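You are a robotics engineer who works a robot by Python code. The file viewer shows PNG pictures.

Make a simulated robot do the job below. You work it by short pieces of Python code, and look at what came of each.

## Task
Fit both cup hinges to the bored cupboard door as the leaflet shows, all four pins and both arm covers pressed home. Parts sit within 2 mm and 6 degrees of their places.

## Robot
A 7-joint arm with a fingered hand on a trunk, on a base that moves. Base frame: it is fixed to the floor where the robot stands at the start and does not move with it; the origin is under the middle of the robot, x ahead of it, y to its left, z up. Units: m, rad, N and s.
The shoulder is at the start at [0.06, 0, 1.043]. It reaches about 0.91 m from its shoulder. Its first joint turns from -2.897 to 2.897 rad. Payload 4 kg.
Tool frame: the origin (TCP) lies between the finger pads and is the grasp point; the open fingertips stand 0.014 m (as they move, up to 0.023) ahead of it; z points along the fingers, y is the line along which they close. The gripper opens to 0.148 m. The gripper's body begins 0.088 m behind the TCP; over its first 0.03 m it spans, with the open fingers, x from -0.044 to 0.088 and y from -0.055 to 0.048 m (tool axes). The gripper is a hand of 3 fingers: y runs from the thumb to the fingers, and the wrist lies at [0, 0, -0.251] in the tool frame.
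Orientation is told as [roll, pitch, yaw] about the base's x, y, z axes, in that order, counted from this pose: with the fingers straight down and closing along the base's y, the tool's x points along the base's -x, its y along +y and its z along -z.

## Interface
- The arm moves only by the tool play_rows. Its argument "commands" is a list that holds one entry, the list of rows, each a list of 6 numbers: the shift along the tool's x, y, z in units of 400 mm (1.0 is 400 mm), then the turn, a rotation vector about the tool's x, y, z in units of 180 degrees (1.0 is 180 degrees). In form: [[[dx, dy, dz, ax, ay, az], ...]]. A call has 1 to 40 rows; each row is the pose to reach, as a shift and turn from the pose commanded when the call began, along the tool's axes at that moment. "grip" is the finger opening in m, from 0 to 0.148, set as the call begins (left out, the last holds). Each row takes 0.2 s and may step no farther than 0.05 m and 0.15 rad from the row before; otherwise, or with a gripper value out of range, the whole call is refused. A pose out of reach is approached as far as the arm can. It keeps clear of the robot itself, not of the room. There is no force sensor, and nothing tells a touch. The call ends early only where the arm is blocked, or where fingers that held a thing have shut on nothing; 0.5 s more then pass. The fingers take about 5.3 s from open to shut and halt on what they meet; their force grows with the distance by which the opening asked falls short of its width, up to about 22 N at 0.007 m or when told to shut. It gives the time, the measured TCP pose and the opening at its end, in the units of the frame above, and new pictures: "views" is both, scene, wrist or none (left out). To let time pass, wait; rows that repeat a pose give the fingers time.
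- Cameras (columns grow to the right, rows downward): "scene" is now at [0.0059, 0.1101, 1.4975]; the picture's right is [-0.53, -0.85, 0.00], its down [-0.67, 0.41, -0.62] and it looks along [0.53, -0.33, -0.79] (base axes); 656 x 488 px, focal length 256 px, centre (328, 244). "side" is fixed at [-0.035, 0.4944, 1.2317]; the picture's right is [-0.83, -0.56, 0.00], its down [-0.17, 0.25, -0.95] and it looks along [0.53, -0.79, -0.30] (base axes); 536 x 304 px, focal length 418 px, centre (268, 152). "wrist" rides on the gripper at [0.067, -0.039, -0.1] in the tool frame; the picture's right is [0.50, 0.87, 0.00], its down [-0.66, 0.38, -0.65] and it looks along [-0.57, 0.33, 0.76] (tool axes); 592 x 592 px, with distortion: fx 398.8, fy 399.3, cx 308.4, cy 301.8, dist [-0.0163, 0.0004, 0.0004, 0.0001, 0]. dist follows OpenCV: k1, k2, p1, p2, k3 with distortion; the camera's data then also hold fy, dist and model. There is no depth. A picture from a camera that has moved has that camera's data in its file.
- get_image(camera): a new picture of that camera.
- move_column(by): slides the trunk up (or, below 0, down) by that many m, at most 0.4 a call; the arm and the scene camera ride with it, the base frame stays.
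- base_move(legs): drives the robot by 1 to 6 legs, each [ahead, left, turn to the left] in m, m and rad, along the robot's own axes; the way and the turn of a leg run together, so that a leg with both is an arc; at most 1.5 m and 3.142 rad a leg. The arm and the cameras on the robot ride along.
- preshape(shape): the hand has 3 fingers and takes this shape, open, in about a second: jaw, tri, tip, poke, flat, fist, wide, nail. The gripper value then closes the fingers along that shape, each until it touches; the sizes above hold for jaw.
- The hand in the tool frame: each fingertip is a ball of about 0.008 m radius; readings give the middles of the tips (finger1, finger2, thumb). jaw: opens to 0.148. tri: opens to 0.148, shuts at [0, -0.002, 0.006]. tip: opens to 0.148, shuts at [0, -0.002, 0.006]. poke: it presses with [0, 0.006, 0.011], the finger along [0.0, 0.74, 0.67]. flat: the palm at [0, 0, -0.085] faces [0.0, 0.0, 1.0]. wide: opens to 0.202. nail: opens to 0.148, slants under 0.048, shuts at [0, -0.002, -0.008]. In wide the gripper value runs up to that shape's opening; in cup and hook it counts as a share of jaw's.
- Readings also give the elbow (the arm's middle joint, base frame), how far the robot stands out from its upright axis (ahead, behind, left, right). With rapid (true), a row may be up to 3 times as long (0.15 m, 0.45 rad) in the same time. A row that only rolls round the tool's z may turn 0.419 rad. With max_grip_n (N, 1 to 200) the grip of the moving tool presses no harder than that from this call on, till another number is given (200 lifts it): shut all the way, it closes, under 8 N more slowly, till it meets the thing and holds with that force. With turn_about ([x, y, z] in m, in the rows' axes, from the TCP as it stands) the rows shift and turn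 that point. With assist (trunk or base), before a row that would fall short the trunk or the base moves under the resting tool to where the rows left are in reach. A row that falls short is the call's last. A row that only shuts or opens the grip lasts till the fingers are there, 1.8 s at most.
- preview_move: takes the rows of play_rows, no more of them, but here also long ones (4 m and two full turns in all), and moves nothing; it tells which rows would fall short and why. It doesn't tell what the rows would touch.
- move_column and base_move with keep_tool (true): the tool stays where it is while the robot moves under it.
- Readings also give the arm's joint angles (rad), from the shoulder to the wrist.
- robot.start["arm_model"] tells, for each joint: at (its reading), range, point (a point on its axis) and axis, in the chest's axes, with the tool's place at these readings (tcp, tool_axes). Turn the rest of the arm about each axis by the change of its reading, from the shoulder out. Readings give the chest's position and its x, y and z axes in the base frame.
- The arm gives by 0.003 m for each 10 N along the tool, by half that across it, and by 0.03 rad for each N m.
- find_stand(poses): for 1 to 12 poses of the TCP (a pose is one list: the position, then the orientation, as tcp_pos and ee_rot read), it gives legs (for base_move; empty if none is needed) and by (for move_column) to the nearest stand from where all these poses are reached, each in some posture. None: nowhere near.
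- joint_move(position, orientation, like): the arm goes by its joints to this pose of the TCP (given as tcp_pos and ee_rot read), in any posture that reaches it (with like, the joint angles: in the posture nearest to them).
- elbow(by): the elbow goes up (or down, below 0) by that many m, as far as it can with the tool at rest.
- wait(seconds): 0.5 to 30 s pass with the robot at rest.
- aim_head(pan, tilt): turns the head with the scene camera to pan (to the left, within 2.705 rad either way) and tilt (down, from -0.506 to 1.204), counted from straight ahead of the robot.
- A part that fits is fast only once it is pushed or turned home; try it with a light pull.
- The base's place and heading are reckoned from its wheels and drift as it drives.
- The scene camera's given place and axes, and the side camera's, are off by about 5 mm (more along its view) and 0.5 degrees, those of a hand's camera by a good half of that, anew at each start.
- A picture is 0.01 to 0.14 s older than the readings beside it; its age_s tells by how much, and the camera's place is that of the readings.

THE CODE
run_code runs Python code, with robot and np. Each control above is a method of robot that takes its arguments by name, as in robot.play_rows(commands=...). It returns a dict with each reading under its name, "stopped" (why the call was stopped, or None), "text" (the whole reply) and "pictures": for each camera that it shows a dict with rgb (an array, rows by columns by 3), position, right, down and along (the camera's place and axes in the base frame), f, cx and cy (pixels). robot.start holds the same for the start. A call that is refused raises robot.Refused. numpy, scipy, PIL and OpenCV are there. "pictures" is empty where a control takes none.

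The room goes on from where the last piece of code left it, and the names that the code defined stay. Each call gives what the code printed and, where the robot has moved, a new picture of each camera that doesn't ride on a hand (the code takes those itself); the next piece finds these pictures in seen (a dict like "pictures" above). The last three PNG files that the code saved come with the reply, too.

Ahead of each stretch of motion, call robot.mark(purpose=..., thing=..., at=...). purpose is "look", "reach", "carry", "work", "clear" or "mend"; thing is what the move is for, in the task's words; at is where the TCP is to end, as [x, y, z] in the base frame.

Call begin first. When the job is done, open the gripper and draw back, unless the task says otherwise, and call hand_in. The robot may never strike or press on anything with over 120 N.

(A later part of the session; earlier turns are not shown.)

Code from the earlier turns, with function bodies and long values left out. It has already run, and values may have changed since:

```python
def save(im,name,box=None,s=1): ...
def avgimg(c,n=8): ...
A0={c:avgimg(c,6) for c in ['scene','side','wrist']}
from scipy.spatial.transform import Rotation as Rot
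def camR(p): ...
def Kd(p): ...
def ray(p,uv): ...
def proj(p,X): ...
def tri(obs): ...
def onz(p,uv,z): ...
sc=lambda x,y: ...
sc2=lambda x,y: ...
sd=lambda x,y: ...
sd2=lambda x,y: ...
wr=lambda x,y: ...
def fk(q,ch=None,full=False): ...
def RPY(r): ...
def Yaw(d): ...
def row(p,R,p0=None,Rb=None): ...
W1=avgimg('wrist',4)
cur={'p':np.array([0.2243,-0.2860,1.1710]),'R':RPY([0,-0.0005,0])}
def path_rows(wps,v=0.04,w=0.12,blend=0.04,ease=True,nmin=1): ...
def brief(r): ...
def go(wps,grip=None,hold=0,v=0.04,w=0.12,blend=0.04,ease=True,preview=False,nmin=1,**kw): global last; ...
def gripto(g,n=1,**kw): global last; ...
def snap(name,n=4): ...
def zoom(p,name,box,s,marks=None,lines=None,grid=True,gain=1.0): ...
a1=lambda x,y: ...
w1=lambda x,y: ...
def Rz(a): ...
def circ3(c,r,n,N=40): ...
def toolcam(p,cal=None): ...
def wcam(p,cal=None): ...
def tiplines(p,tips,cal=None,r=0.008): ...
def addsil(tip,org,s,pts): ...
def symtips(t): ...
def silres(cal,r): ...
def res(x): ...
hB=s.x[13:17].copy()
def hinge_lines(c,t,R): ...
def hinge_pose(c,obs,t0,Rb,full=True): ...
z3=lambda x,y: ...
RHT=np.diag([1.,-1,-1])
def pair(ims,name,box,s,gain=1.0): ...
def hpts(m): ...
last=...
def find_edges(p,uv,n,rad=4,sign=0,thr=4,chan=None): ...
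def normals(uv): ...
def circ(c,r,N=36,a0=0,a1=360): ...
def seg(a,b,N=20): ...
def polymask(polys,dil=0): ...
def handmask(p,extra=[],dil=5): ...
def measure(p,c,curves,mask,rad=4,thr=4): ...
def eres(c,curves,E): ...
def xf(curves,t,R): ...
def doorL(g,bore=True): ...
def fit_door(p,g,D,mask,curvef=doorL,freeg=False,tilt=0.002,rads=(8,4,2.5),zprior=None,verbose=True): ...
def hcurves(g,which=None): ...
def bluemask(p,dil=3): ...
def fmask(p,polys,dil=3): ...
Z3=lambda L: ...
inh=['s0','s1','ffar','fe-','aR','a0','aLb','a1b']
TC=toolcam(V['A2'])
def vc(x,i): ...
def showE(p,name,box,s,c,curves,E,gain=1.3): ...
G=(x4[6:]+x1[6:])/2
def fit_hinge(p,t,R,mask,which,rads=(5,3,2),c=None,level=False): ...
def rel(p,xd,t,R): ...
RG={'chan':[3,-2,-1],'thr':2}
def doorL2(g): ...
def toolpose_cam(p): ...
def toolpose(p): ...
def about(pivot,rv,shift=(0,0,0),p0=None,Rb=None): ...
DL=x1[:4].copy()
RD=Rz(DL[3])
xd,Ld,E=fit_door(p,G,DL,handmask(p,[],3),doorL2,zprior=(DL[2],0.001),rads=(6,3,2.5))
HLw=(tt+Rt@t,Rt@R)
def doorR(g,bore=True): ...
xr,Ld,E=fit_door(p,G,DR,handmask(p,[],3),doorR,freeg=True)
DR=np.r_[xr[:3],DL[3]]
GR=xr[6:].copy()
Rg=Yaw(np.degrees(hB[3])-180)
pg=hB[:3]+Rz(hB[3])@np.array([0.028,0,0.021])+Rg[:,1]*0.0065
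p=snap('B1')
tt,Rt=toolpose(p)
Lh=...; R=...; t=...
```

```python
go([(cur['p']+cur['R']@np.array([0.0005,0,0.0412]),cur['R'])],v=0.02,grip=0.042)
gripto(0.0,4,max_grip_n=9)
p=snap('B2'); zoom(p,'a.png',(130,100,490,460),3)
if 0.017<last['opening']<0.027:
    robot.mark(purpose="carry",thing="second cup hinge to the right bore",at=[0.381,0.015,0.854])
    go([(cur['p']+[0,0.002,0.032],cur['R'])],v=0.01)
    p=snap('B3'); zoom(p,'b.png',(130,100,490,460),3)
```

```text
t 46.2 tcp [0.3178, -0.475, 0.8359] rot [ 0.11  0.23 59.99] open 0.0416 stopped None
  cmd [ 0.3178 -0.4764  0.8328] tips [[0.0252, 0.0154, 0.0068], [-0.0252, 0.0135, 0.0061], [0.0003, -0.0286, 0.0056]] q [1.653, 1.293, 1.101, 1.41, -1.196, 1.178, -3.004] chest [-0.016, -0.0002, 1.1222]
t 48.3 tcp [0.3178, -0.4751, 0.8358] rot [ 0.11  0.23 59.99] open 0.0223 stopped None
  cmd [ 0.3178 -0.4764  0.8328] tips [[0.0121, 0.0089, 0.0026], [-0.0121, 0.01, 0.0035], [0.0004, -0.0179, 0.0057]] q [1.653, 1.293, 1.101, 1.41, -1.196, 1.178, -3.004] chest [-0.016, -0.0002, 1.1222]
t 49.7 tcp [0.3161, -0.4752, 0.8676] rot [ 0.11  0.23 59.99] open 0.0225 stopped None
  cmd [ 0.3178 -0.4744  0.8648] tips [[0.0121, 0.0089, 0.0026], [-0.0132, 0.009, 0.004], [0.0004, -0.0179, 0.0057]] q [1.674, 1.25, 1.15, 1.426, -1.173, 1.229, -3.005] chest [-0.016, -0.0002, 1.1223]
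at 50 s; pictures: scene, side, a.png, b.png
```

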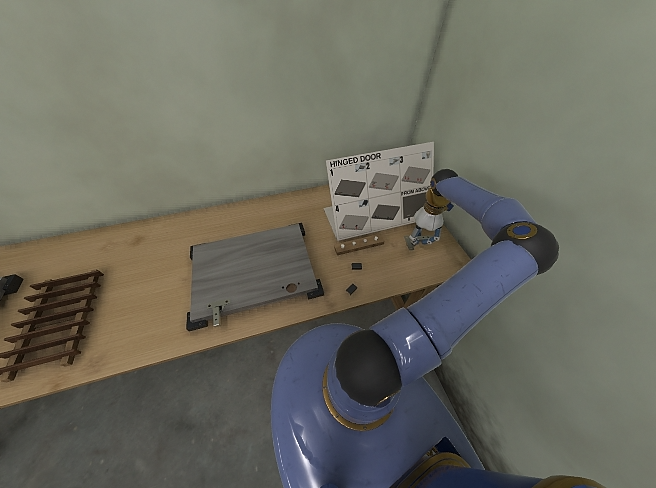

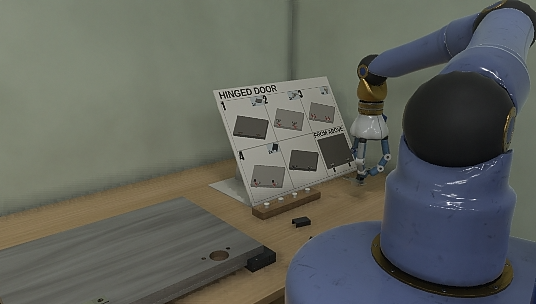

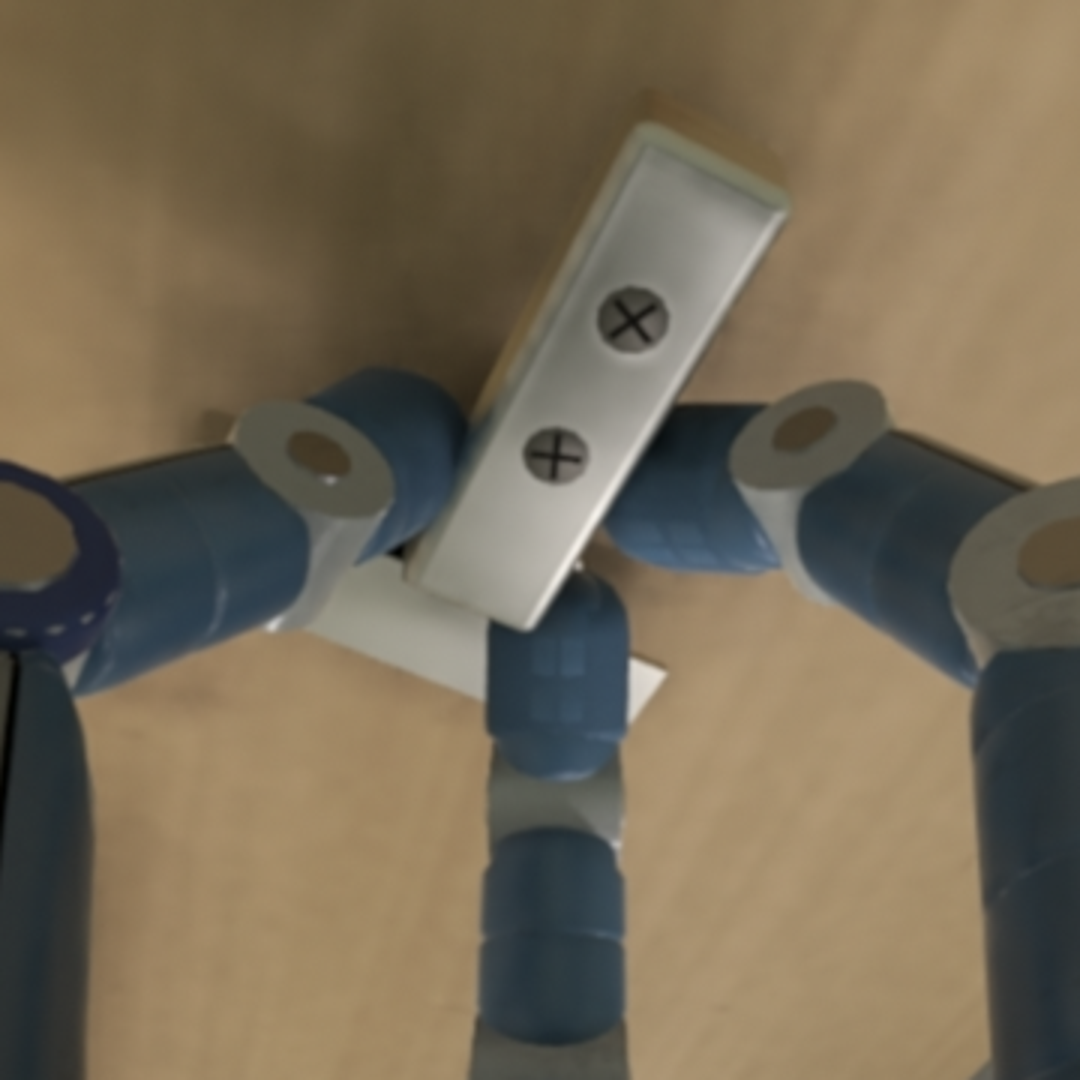

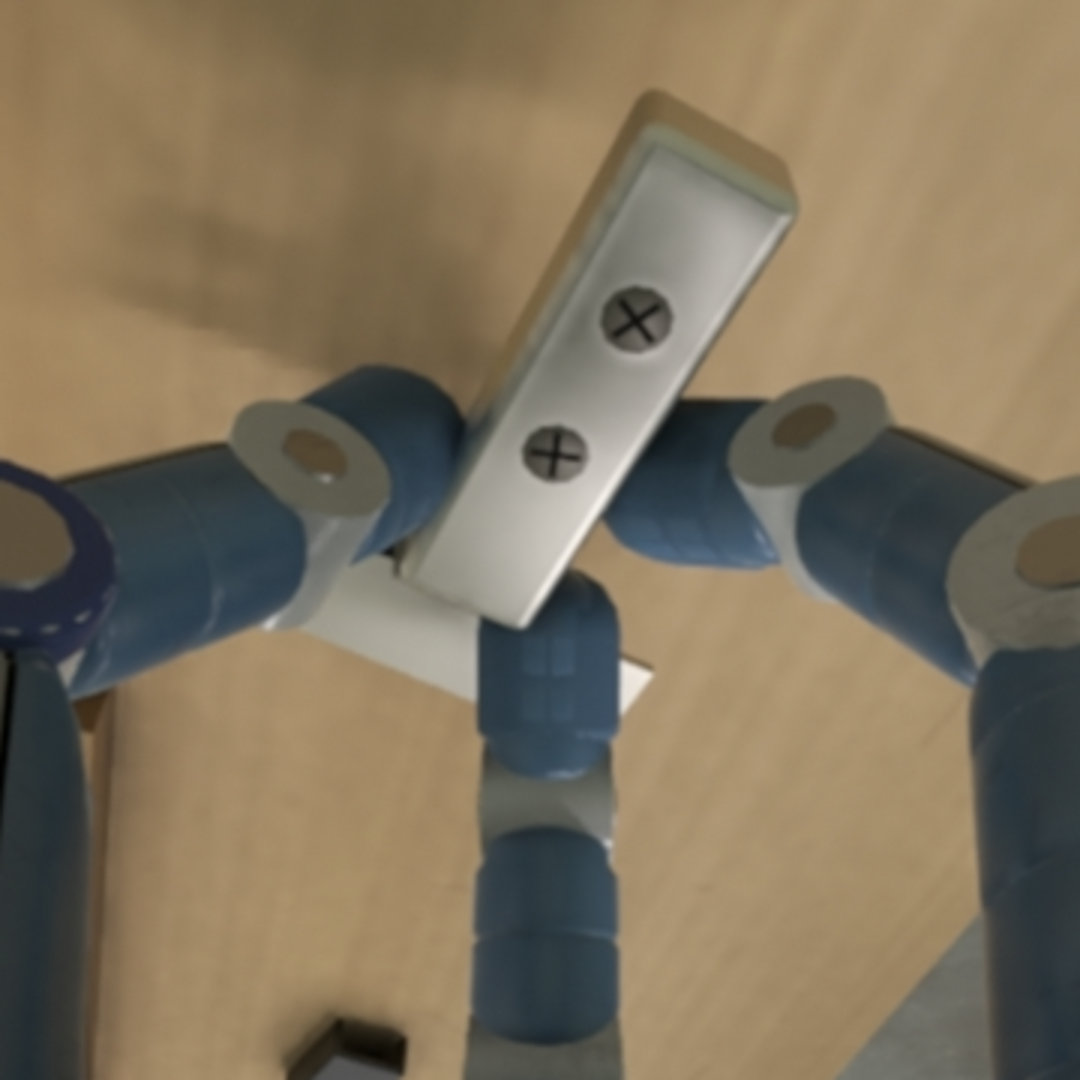

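```python
obs={'s0':z3(555,454),'s1':z3(636,320),'a1+':z3(648,116),'a1-':z3(803,203),'a0+':z3(395,575),'a0-':z3(523,632),'f1-':z3(656,674)}
t,R=hinge_pose(TC,obs,np.array([-.03,-.005,.022]),RHT,True)
mh2=fmask(p,[Z3([(230,410),(390,450),(315,615),(265,630)]),Z3([(478,570),(622,570),(622,830),(478,830)])],2)
tH,RH,Lh=fit_hinge(p,t,R,mh2,['s0','s1','ffar','fe-','aLb','a1b','a0'],rads=(3,2))
Rt=RD@RH.T; pt=DR[:3]+RD@np.array([0.0004,0.0002,0.020])-Rt@tH; print(pt)
go([(cur['p']+[0.005,0.03,0.035],Yaw(56)),(pt+[-0.003,-0.01,0.028],Rt),(pt,Rt)],v=0.04,blend=0.025)
p=snap('R2')
hingepoly2=[[(340,120),(402,160),(305,310),(355,322),(335,345),(205,310),(255,280)]]
xd,Ld,E=fit_door(p,GR,DR,handmask(p,hingepoly2,3),lambda g:{'near':(seg([g[3],0.04,0],[g[3],0.0,0],20),RG),'nearJ':seg([g[3],0.08,0],[g[3],0.05,0],15),'right':(seg([0.02,g[4],0],[-0.20,g[4],0],90),{'thr':3})},zprior=(DR[2],0.001),rads=(6,3,2.5))
t,R,Lh=fit_hinge(p,tH,RH,mh2,inh); rel(p,xd,t,R)
zoom(p,'a.png',(0,0,592,592),1.9,lines=Ld+Lh,gain=1.2)
```

```text
t [-0.0249 -0.0019  0.0205] rot deg [-4.3859  0.2703  3.421 ] rms 0.48
hinge in tool [-25.8098  -1.4097  21.3004] [-4.2438  1.4085  3.241 ] mad 0.06
[0.3755 0.0133 0.8757]
t 52.9 tcp [0.3754, 0.0139, 0.8788] rot [ -4.58   1.38 -18.39] open 0.0223 stopped None
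  cmd [0.3755 0.0133 0.8757] tips [[0.0126, 0.0091, 0.0043], [-0.0132, 0.009, 0.004], [0.0004, -0.0179, 0.0057]] q [0.775, 0.745, 1.019, 2.274, -1.038, 0.812, -0.244] chest [-0.0147, -0.0004, 1.1229]
door [0.3996 0.0023 0.834 ] yaw 164.87 tilt [0.07 0.03] g [ 17.26   3.86  -9.48  22.5   83.34 272.62] mad 0.14 {'near': 15, 'nearJ': 15, 'right': 22}
hinge in tool [-25.7984  -1.1115  20.9939] [-4.1893  2.0724  4.3467] mad 0.12
part in door frame mm [ 1.62 -0.62 22.2 ] deg [0.31 0.44 1.22]
at 53 s; pictures: scene, side, a.png
```

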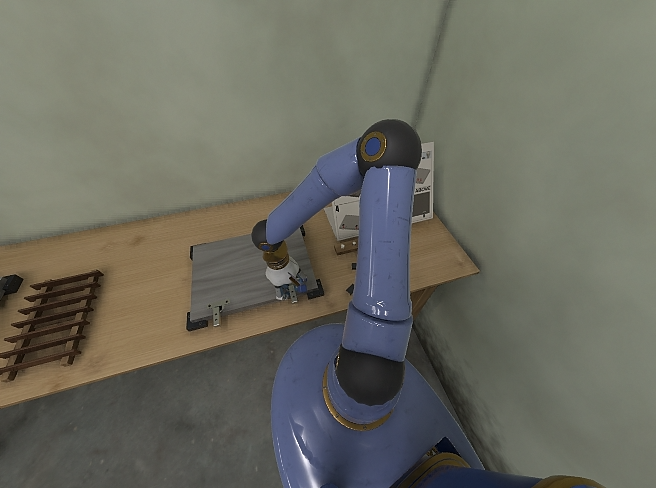

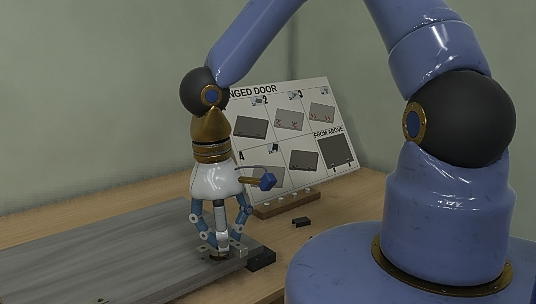

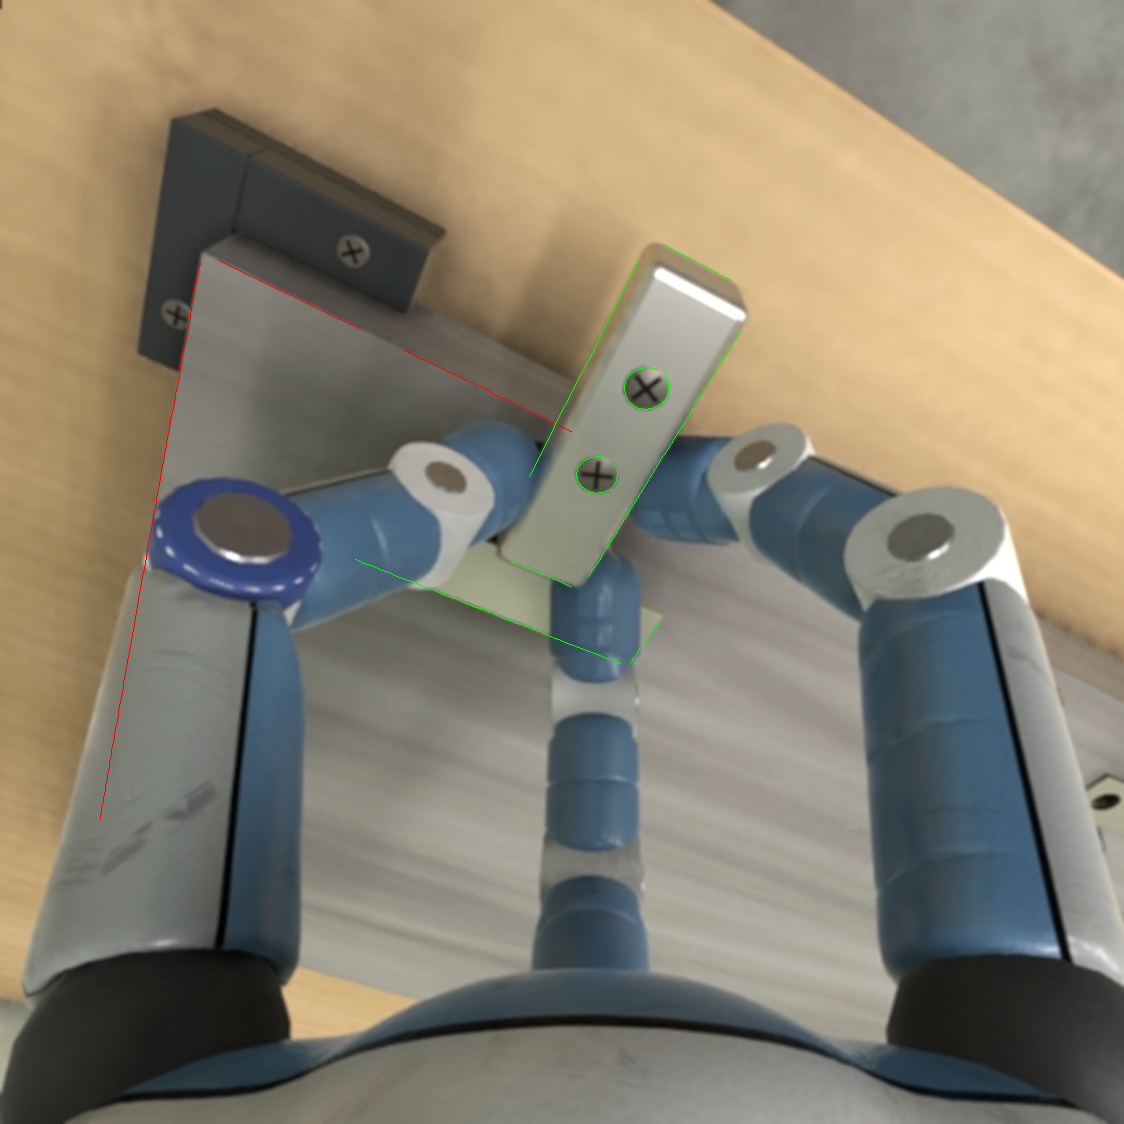

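```python
doorR2=lambda g:{'near':(seg([g[3],0.04,0],[g[3],0.0,0],20),RG),'nearJ':seg([g[3],0.08,0],[g[3],0.05,0],15),'right':(seg([0.02,g[4],0],[-0.20,g[4],0],90),{'thr':3}),'nearF':(seg([g[3],-0.12,0],[g[3],-0.2,0],20),RG)}
def chkR(name,t,R):
    p=snap(name)
    xd,Ld,E=fit_door(p,GR,DR,handmask(p,hingepoly2,3),doorR2,zprior=(DR[2],0.001),rads=(6,3,2.5))
    t,R,Lh=fit_hinge(p,t,R,mh2,inh,rads=(6,3,2)); e,a=rel(p,xd,t,R)
    zoom(p,'a.png',(60,50,490,400),2.8,lines=Ld+Lh,gain=1.2); return t,R,e,a
cur['p']=cur['p']+[0,0,0.0025]
p2,R2_=about(cur['p']+cur['R']@t,RD@np.radians([-0.3,-0.6,-1.2]),RD@np.array([-0.0011,0.0008,-0.0075]))
go([(p2,R2_)],v=0.004,ease=False)
t,R,e,a=chkR('R3',t,R)
```

```text
t 53.6 tcp [0.3781, 0.0118, 0.8712] rot [ -4.24   2.12 -19.65] open 0.0223 stopped None
  cmd [0.3767 0.0125 0.871 ] tips [[0.0126, 0.0091, 0.0043], [-0.0132, 0.009, 0.004], [0.0004, -0.0179, 0.0057]] q [0.763, 0.764, 0.997, 2.262, -1.045, 0.805, -0.23] chest [-0.0144, -0.0005, 1.1229]
door [0.4007 0.0021 0.834 ] yaw 164.84 tilt [0.06 0.02] g [ 17.26   3.86  -9.48  22.5   83.34 272.62] mad 0.13 {'near': 15, 'nearJ': 15, 'right': 19, 'nearF': 5}
hinge in tool [-25.8052  -1.1116  20.9955] [-4.159   2.0881  4.3567] mad 0.12
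part in door frame mm [ 0.77  0.36 15.06] deg [ 0.12 -0.13 -0.05]
at 54 s; pictures: scene, side, a.png
```

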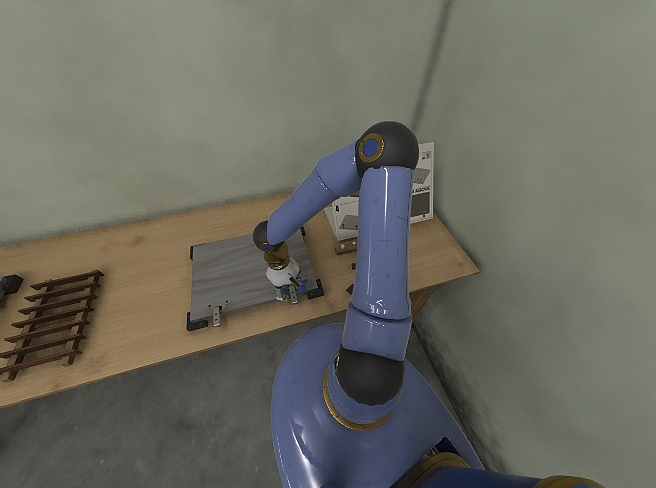

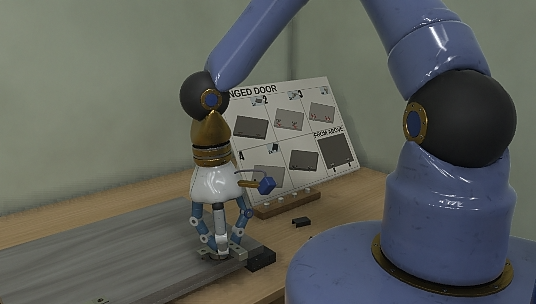

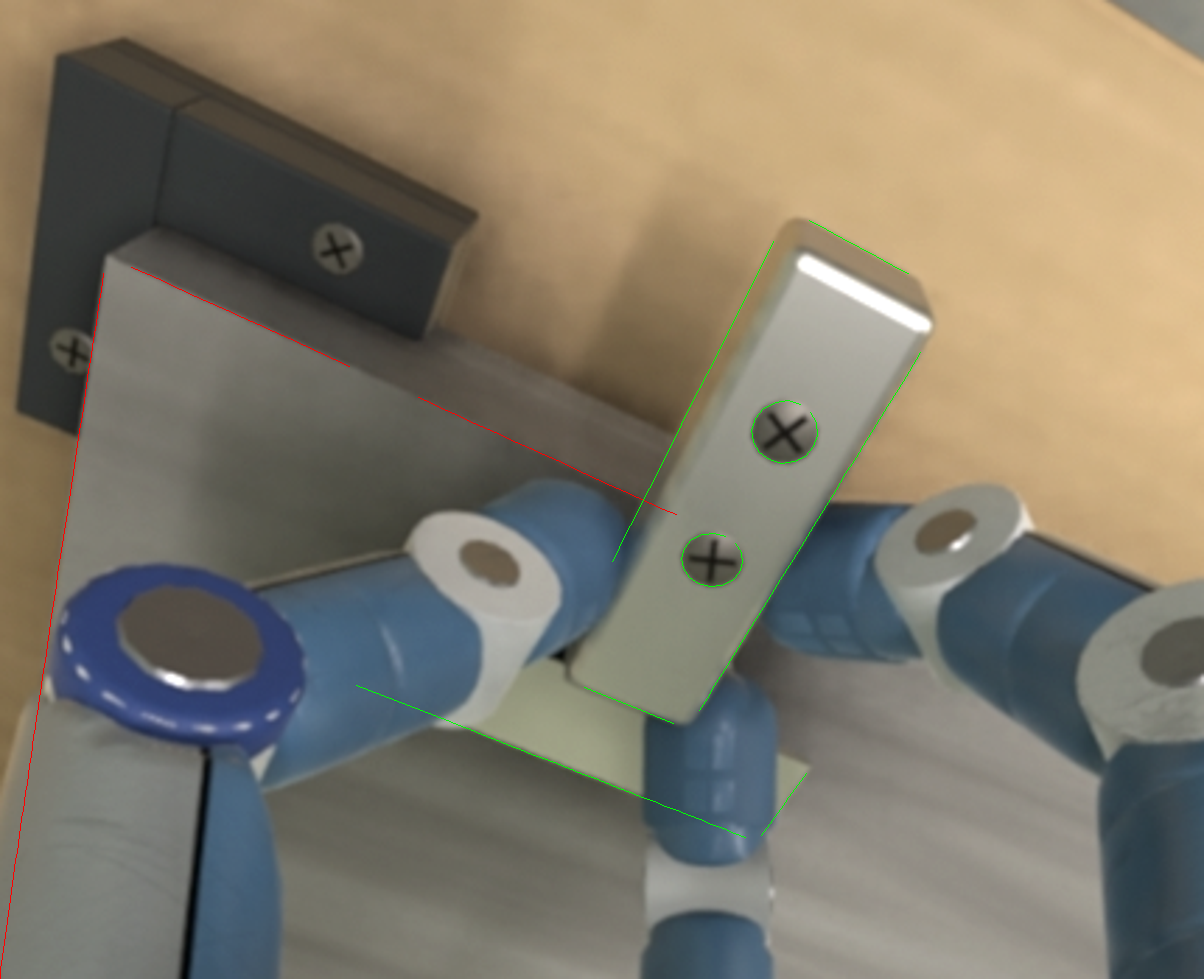

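```python
robot.mark(purpose="work",thing="second cup hinge into the right bore",at=list(map(float,cur['p']-[0,0,0.0135])))
go([(cur['p']+RD@np.array([-0.0001,-0.0001,-0.0055]),cur['R'])],v=0.003,ease=False)
t,R,e,a=chkR('R4',t,R)
if np.abs(np.degrees(a[:2])).max()<1.5 and e[2]<0.0105:
    go([(cur['p']+RD@np.array([-0.0001,0,0.0012-e[2]]),cur['R'])],v=0.003,ease=False)
    t,R,e,a=chkR('R5',t,R)
```

```text
t 54.3 tcp [0.3766, 0.0125, 0.8647] rot [ -4.24   1.95 -19.6 ] open 0.0223 stopped None
  cmd [0.3768 0.0126 0.8655] tips [[0.0126, 0.0091, 0.0043], [-0.0132, 0.009, 0.004], [0.0004, -0.0179, 0.0057]] q [0.749, 0.775, 0.976, 2.264, -1.066, 0.792, -0.215] chest [-0.0145, -0.0004, 1.1229]
door [0.3999 0.0028 0.834 ] yaw 164.85 tilt [0.06 0.02] g [ 17.26   3.86  -9.48  22.5   83.34 272.62] mad 0.08 {'near': 10, 'nearJ': 15, 'right': 18, 'nearF': 5}
hinge in tool [-26.0339  -0.9918  20.6952] [-4.2054  2.8674  4.4962] mad 0.14
part in door frame mm [0.35 0.88 8.75] deg [0.1  0.79 0.17]
t 55.2 tcp [0.3766, 0.0114, 0.8579] rot [ -4.24   2.12 -19.71] open 0.0223 stopped None
  cmd [0.3769 0.0126 0.8579] tips [[0.0126, 0.0091, 0.0043], [-0.0132, 0.009, 0.004], [0.0004, -0.0179, 0.0057]] q [0.735, 0.789, 0.953, 2.26, -1.086, 0.78, -0.202] chest [-0.0147, -0.0004, 1.1229]
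door [0.3994 0.0027 0.834 ] yaw 164.76 tilt [0.05 0.02] g [ 17.26   3.86  -9.48  22.5   83.34 272.62] mad 0.1 {'near': 8, 'nearJ': 15, 'right': 16, 'nearF': 5}
hinge in tool [-25.8112  -0.6653  20.9554] [-4.2382  2.3525  5.1279] mad 0.14
part in door frame mm [-0.37  1.33  1.69] deg [-0.01  0.1   0.76]
at 55 s; pictures: scene, side, a.png
```

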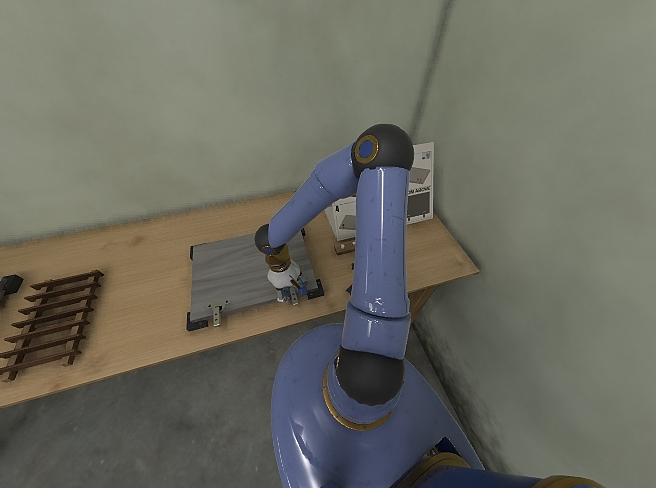

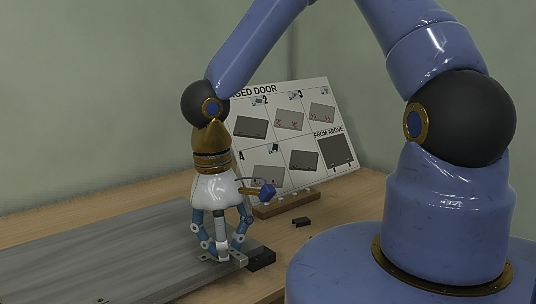

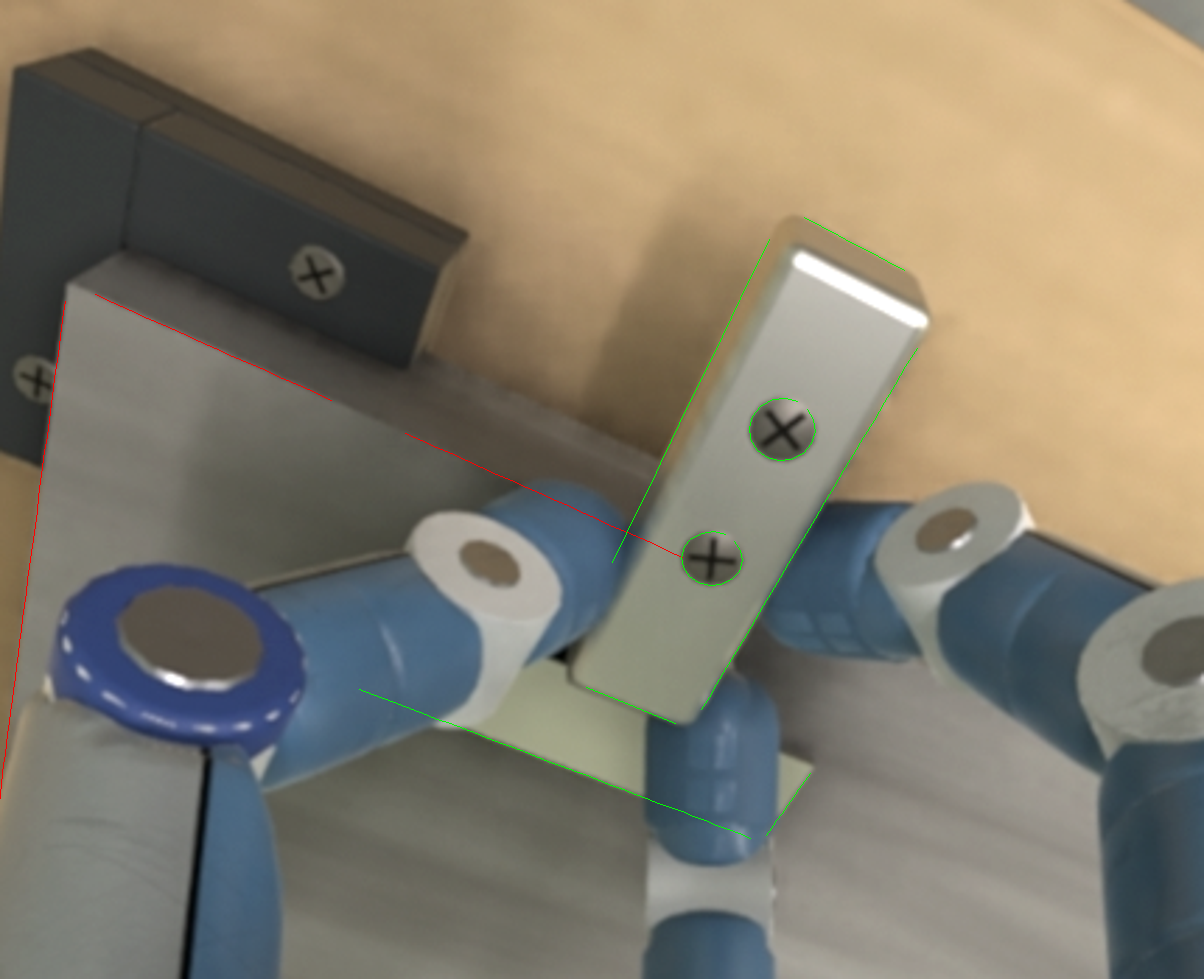

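```python
go([(cur['p']+RD@np.array([0.0002,-0.0007,-0.0006]),cur['R'])],v=0.003,ease=False)
t,R,e,a=chkR('R6',t,R)
if abs(np.degrees(a[2]))<0.5:
    robot.mark(purpose="clear",thing="right cup hinge",at=[0.385,-0.012,0.91])
    gripto(0.043,1)
    go([(cur['p']+[0,0,0.03],cur['R']),([0.385,-0.012,0.91],Yaw(-15))],v=0.025,grip=0.046,blend=0.012)
    p=snap('R7'); tt,Rt=toolpose(p)
    t,R,Lh=fit_hinge(p,Rt.T@(DR[:3]+[0,0,0.002]-tt),Rt.T@RD,fmask(p,[]),['s0','s1','h+','h-','ffar','fe+','fe-','aR'],rads=(5,3,2))
    HRw=(tt+Rt@t,Rt@R); print(HRw[0],np.degrees(Rot.from_matrix(HRw[1]).as_euler('xyz')))
    zoom(p,'a.png',(0,0,592,592),1.8,lines=Lh,gain=1.2); zoom(p,'b.png',(230,90,430,290),5,gain=1.2)
```

```text
t 55.7 tcp [0.3765, 0.0114, 0.8576] rot [ -4.41   2.12 -19.65] open 0.0223 stopped None
  cmd [0.3769 0.0133 0.8573] tips [[0.0126, 0.0091, 0.0043], [-0.0132, 0.009, 0.004], [0.0004, -0.0179, 0.0057]] q [0.733, 0.789, 0.953, 2.26, -1.087, 0.78, -0.201] chest [-0.0148, -0.0004, 1.123]
door [0.4    0.0024 0.834 ] yaw 164.81 tilt [0.06 0.02] g [ 17.26   3.86  -9.48  22.5   83.34 272.62] mad 0.08 {'near': 8, 'nearJ': 15, 'right': 16, 'nearF': 4}
hinge in tool [-25.872   -0.7654  20.6861] [-4.0699  2.6668  5.0488] mad 0.14
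part in door frame mm [0.25 0.93 1.87] deg [0.23 0.45 0.69]
at 56 s; pictures: scene, side, a.png
```

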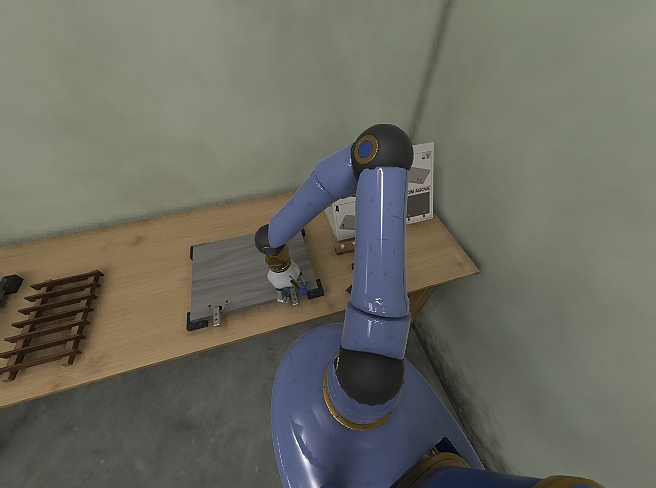

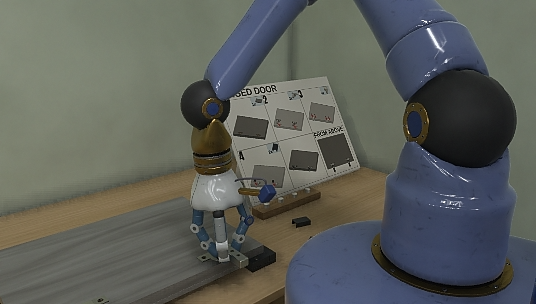

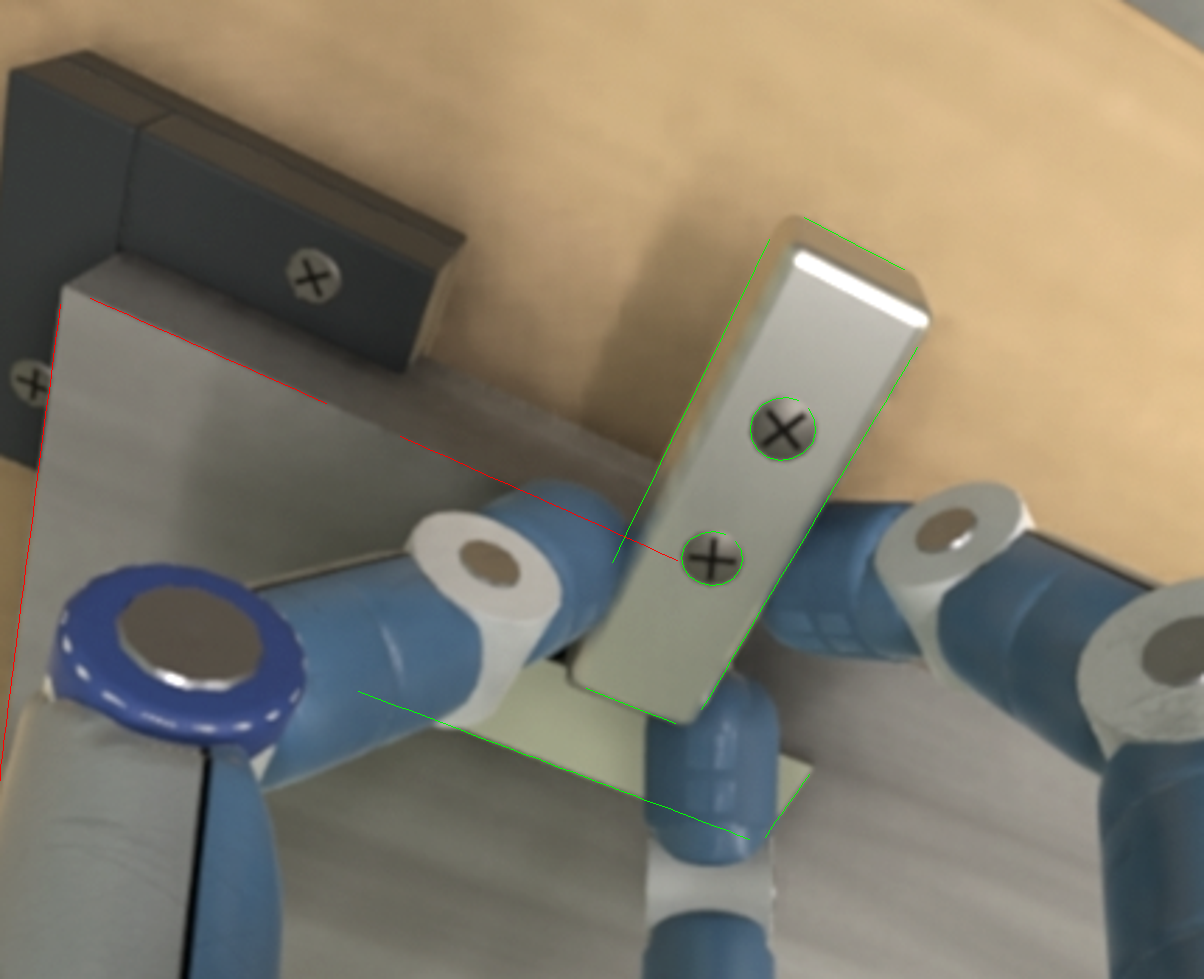

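```python
p2,R2_=about(DR[:3],np.radians([0,0,-0.7]),RD@np.array([0,-0.0005,0]))
go([(p2,R2_)],v=0.003,ease=False)
t,R,e,a=chkR('R6b',t,R)
if abs(np.degrees(a[2]))<0.8:
    robot.mark(purpose="clear",thing="right cup hinge",at=[0.385,-0.012,0.91])
    gripto(0.043,1)
    go([(cur['p']+[0,0,0.03],cur['R']),([0.385,-0.012,0.91],Yaw(-15))],v=0.025,blend=0.012)
    p=snap('R7'); tt,Rt=toolpose(p)
    t,R,Lh=fit_hinge(p,Rt.T@(DR[:3]+[0,0,0.002]-tt),Rt.T@RD,fmask(p,[]),['s0','s1','h+','h-','ffar','fe+','fe-','aR'],rads=(5,3,2))
    HRw=(tt+Rt@t,Rt@R); print(HRw[0],np.degrees(Rot.from_matrix(HRw[1]).as_euler('xyz')))
    zoom(p,'a.png',(0,0,592,592),1.8,lines=Lh,gain=1.2); zoom(p,'b.png',(230,90,430,290),5,gain=1.2)
```

```text
t 56.1 tcp [0.3779, 0.0125, 0.8575] rot [ -4.41   1.95 -20.4 ] open 0.0223 stopped None
  cmd [0.3772 0.0141 0.8573] tips [[0.0131, 0.0083, 0.004], [-0.0132, 0.009, 0.004], [0.0004, -0.0179, 0.0057]] q [0.73, 0.789, 0.951, 2.258, -1.084, 0.78, -0.188] chest [-0.0147, -0.0005, 1.1229]
door [0.4009 0.0027 0.834 ] yaw 164.59 tilt [0.07 0.03] g [ 17.26   3.86  -9.48  22.5   83.34 272.62] mad 0.11 {'near': 8, 'nearJ': 15, 'right': 16, 'nearF': 5}
hinge in tool [-25.8526  -0.9057  20.466 ] [-4.0882  2.8779  5.0084] mad 0.15
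part in door frame mm [0.25 0.98 1.88] deg [0.29 0.69 0.17]
t 57.3 tcp [0.3782, 0.0127, 0.8573] rot [ -4.41   1.95 -20.57] open 0.0443 stopped None
  cmd [0.3772 0.0141 0.8573] tips [[0.0236, 0.0142, 0.0048], [-0.0242, 0.0138, 0.0054], [-0.0003, -0.0301, 0.0061]] q [0.728, 0.789, 0.949, 2.258, -1.084, 0.778, -0.187] chest [-0.0146, -0.0004, 1.1229]
t 58.6 tcp [0.3862, -0.0132, 0.909] rot [ -0.11   0.11 -15.13] open 0.0441 stopped None
  cmd [ 0.385 -0.012  0.91 ] tips [[0.0252, 0.0146, 0.0066], [-0.0258, 0.0138, 0.0063], [-0.0003, -0.0301, 0.0061]] q [1.002, 0.705, 1.154, 2.274, -0.963, 0.808, -0.482] chest [-0.0145, -0.0003, 1.1227]
hinge in tool [-9.9326 19.4713 73.9804] [-0.012   0.5626 -0.3518] mad 0.14
[0.4007 0.0027 0.8349] [  0.0476   0.3855 164.5139]
at 59 s; pictures: scene, side, a.png, b.png
```

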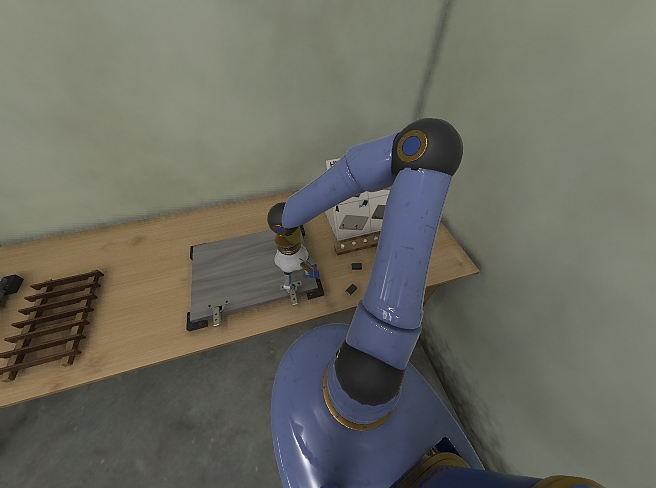

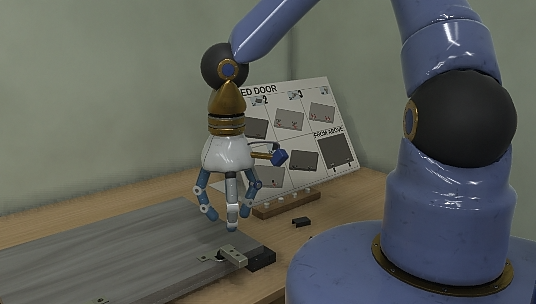

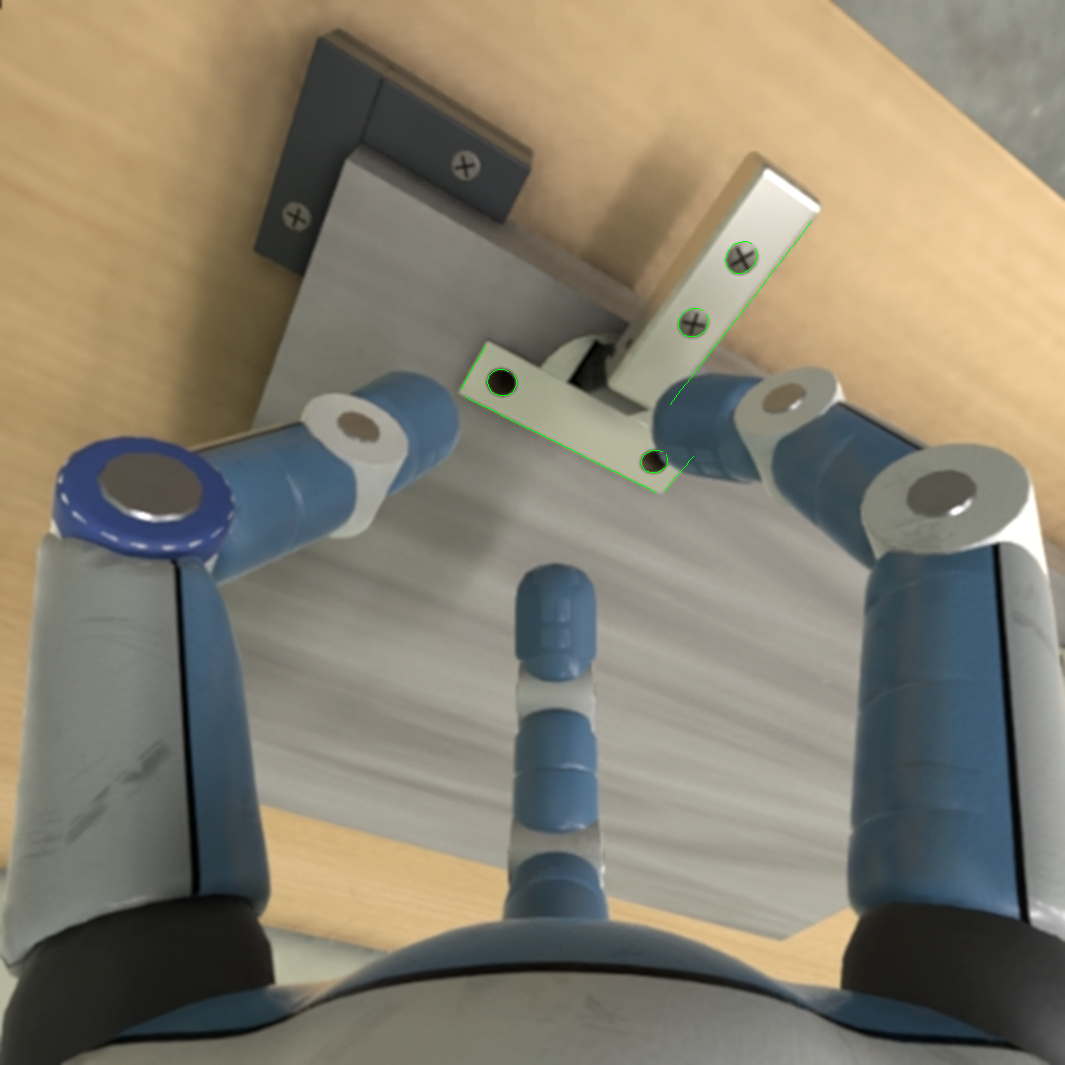

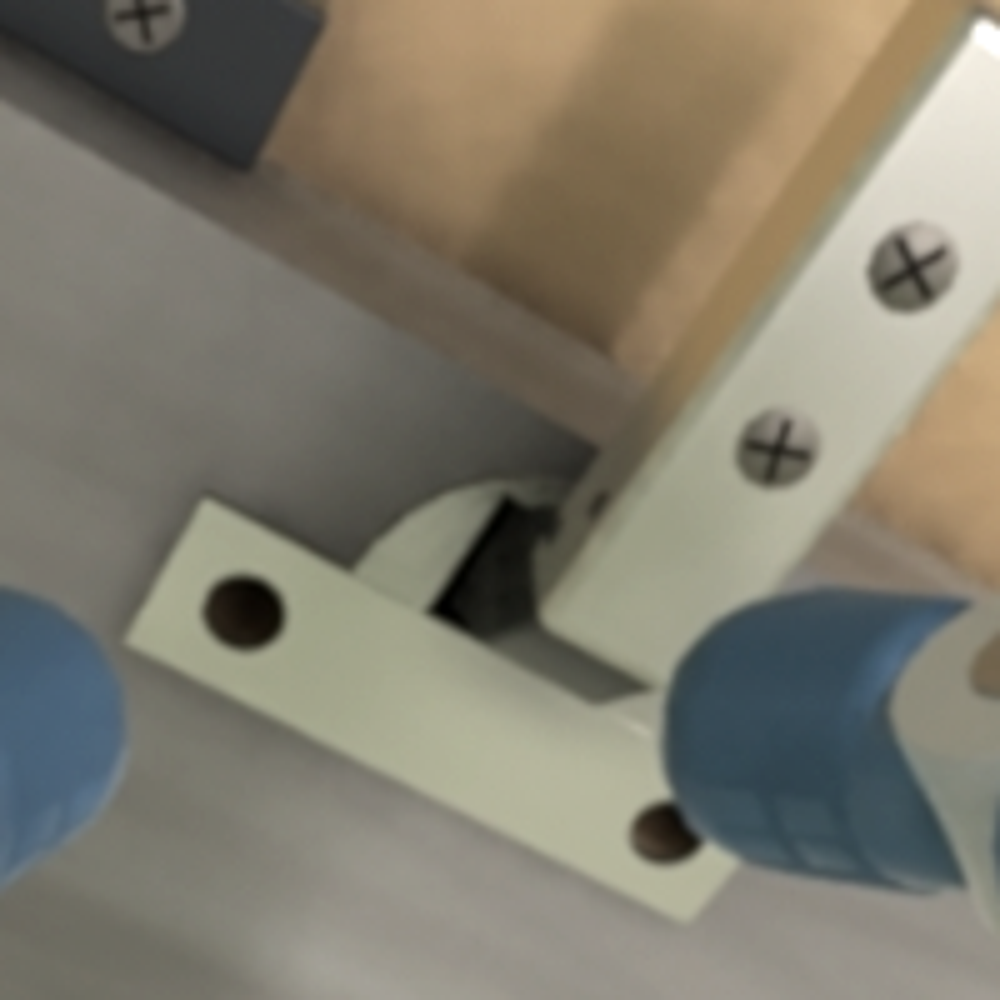

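```python
c0=wcam(A0['wrist']); c1=wcam(W1)
pinw0=[wr(413,351)[1],wr(328,299)[1],wr(237,243)[1],wr(138,182)[1]]
pinw1=[np.array(q)/1.6 for q in [(401,415),(359,383),(313,349),(264,312)]]
for a_,b_ in zip(pinw0,pinw1): print(onz(c0,a_,0.826),onz(c1,b_,0.826),tri([(c0,a_),(c1,b_)])[0])
PIN=[(onz(c0,a_,0.826)+onz(c1,b_,0.826))/2 for a_,b_ in zip(pinw0,pinw1)]
robot.mark(purpose="reach",thing="first pin",at=list(map(float,PIN[0]+[0,0,0.004])))
go([(PIN[0]+[-0.003,0.01,0.075],Yaw(0)),(PIN[0]+[0,0,0.045],Yaw(0))],v=0.04,blend=0.03,grip=0.034)
p=snap('P1'); zoom(p,'a.png',(0,0,592,592),1.8); zoom(p,'b.png',(160,50,460,320),4)
```

```text
[ 0.4587 -0.2409  0.826 ] [ 0.4625 -0.2398  0.826 ] [ 0.4695 -0.2382  0.8157]
[ 0.4474 -0.284   0.826 ] [ 0.4507 -0.2832  0.826 ] [ 0.4568 -0.2826  0.8167]
[ 0.4359 -0.3268  0.826 ] [ 0.4396 -0.3269  0.826 ] [ 0.4463 -0.3268  0.8155]
[ 0.4245 -0.3697  0.826 ] [ 0.4281 -0.3701  0.826 ] [ 0.4345 -0.371   0.8156]
t 60.9 tcp [0.462, -0.2389, 0.8716] rot [-0.29  0.23 -0.11] open 0.0338 stopped None
  cmd [ 0.4606 -0.2404  0.871 ] tips [[0.0218, 0.0132, 0.0071], [-0.0208, 0.0122, 0.0063], [0.0002, -0.0251, 0.0051]] q [1.223, 1.049, 1.04, 1.749, -1.07, 1.028, -1.333] chest [-0.015, -0.0001, 1.1228]
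at 61 s; pictures: scene, side, a.png, b.png
```

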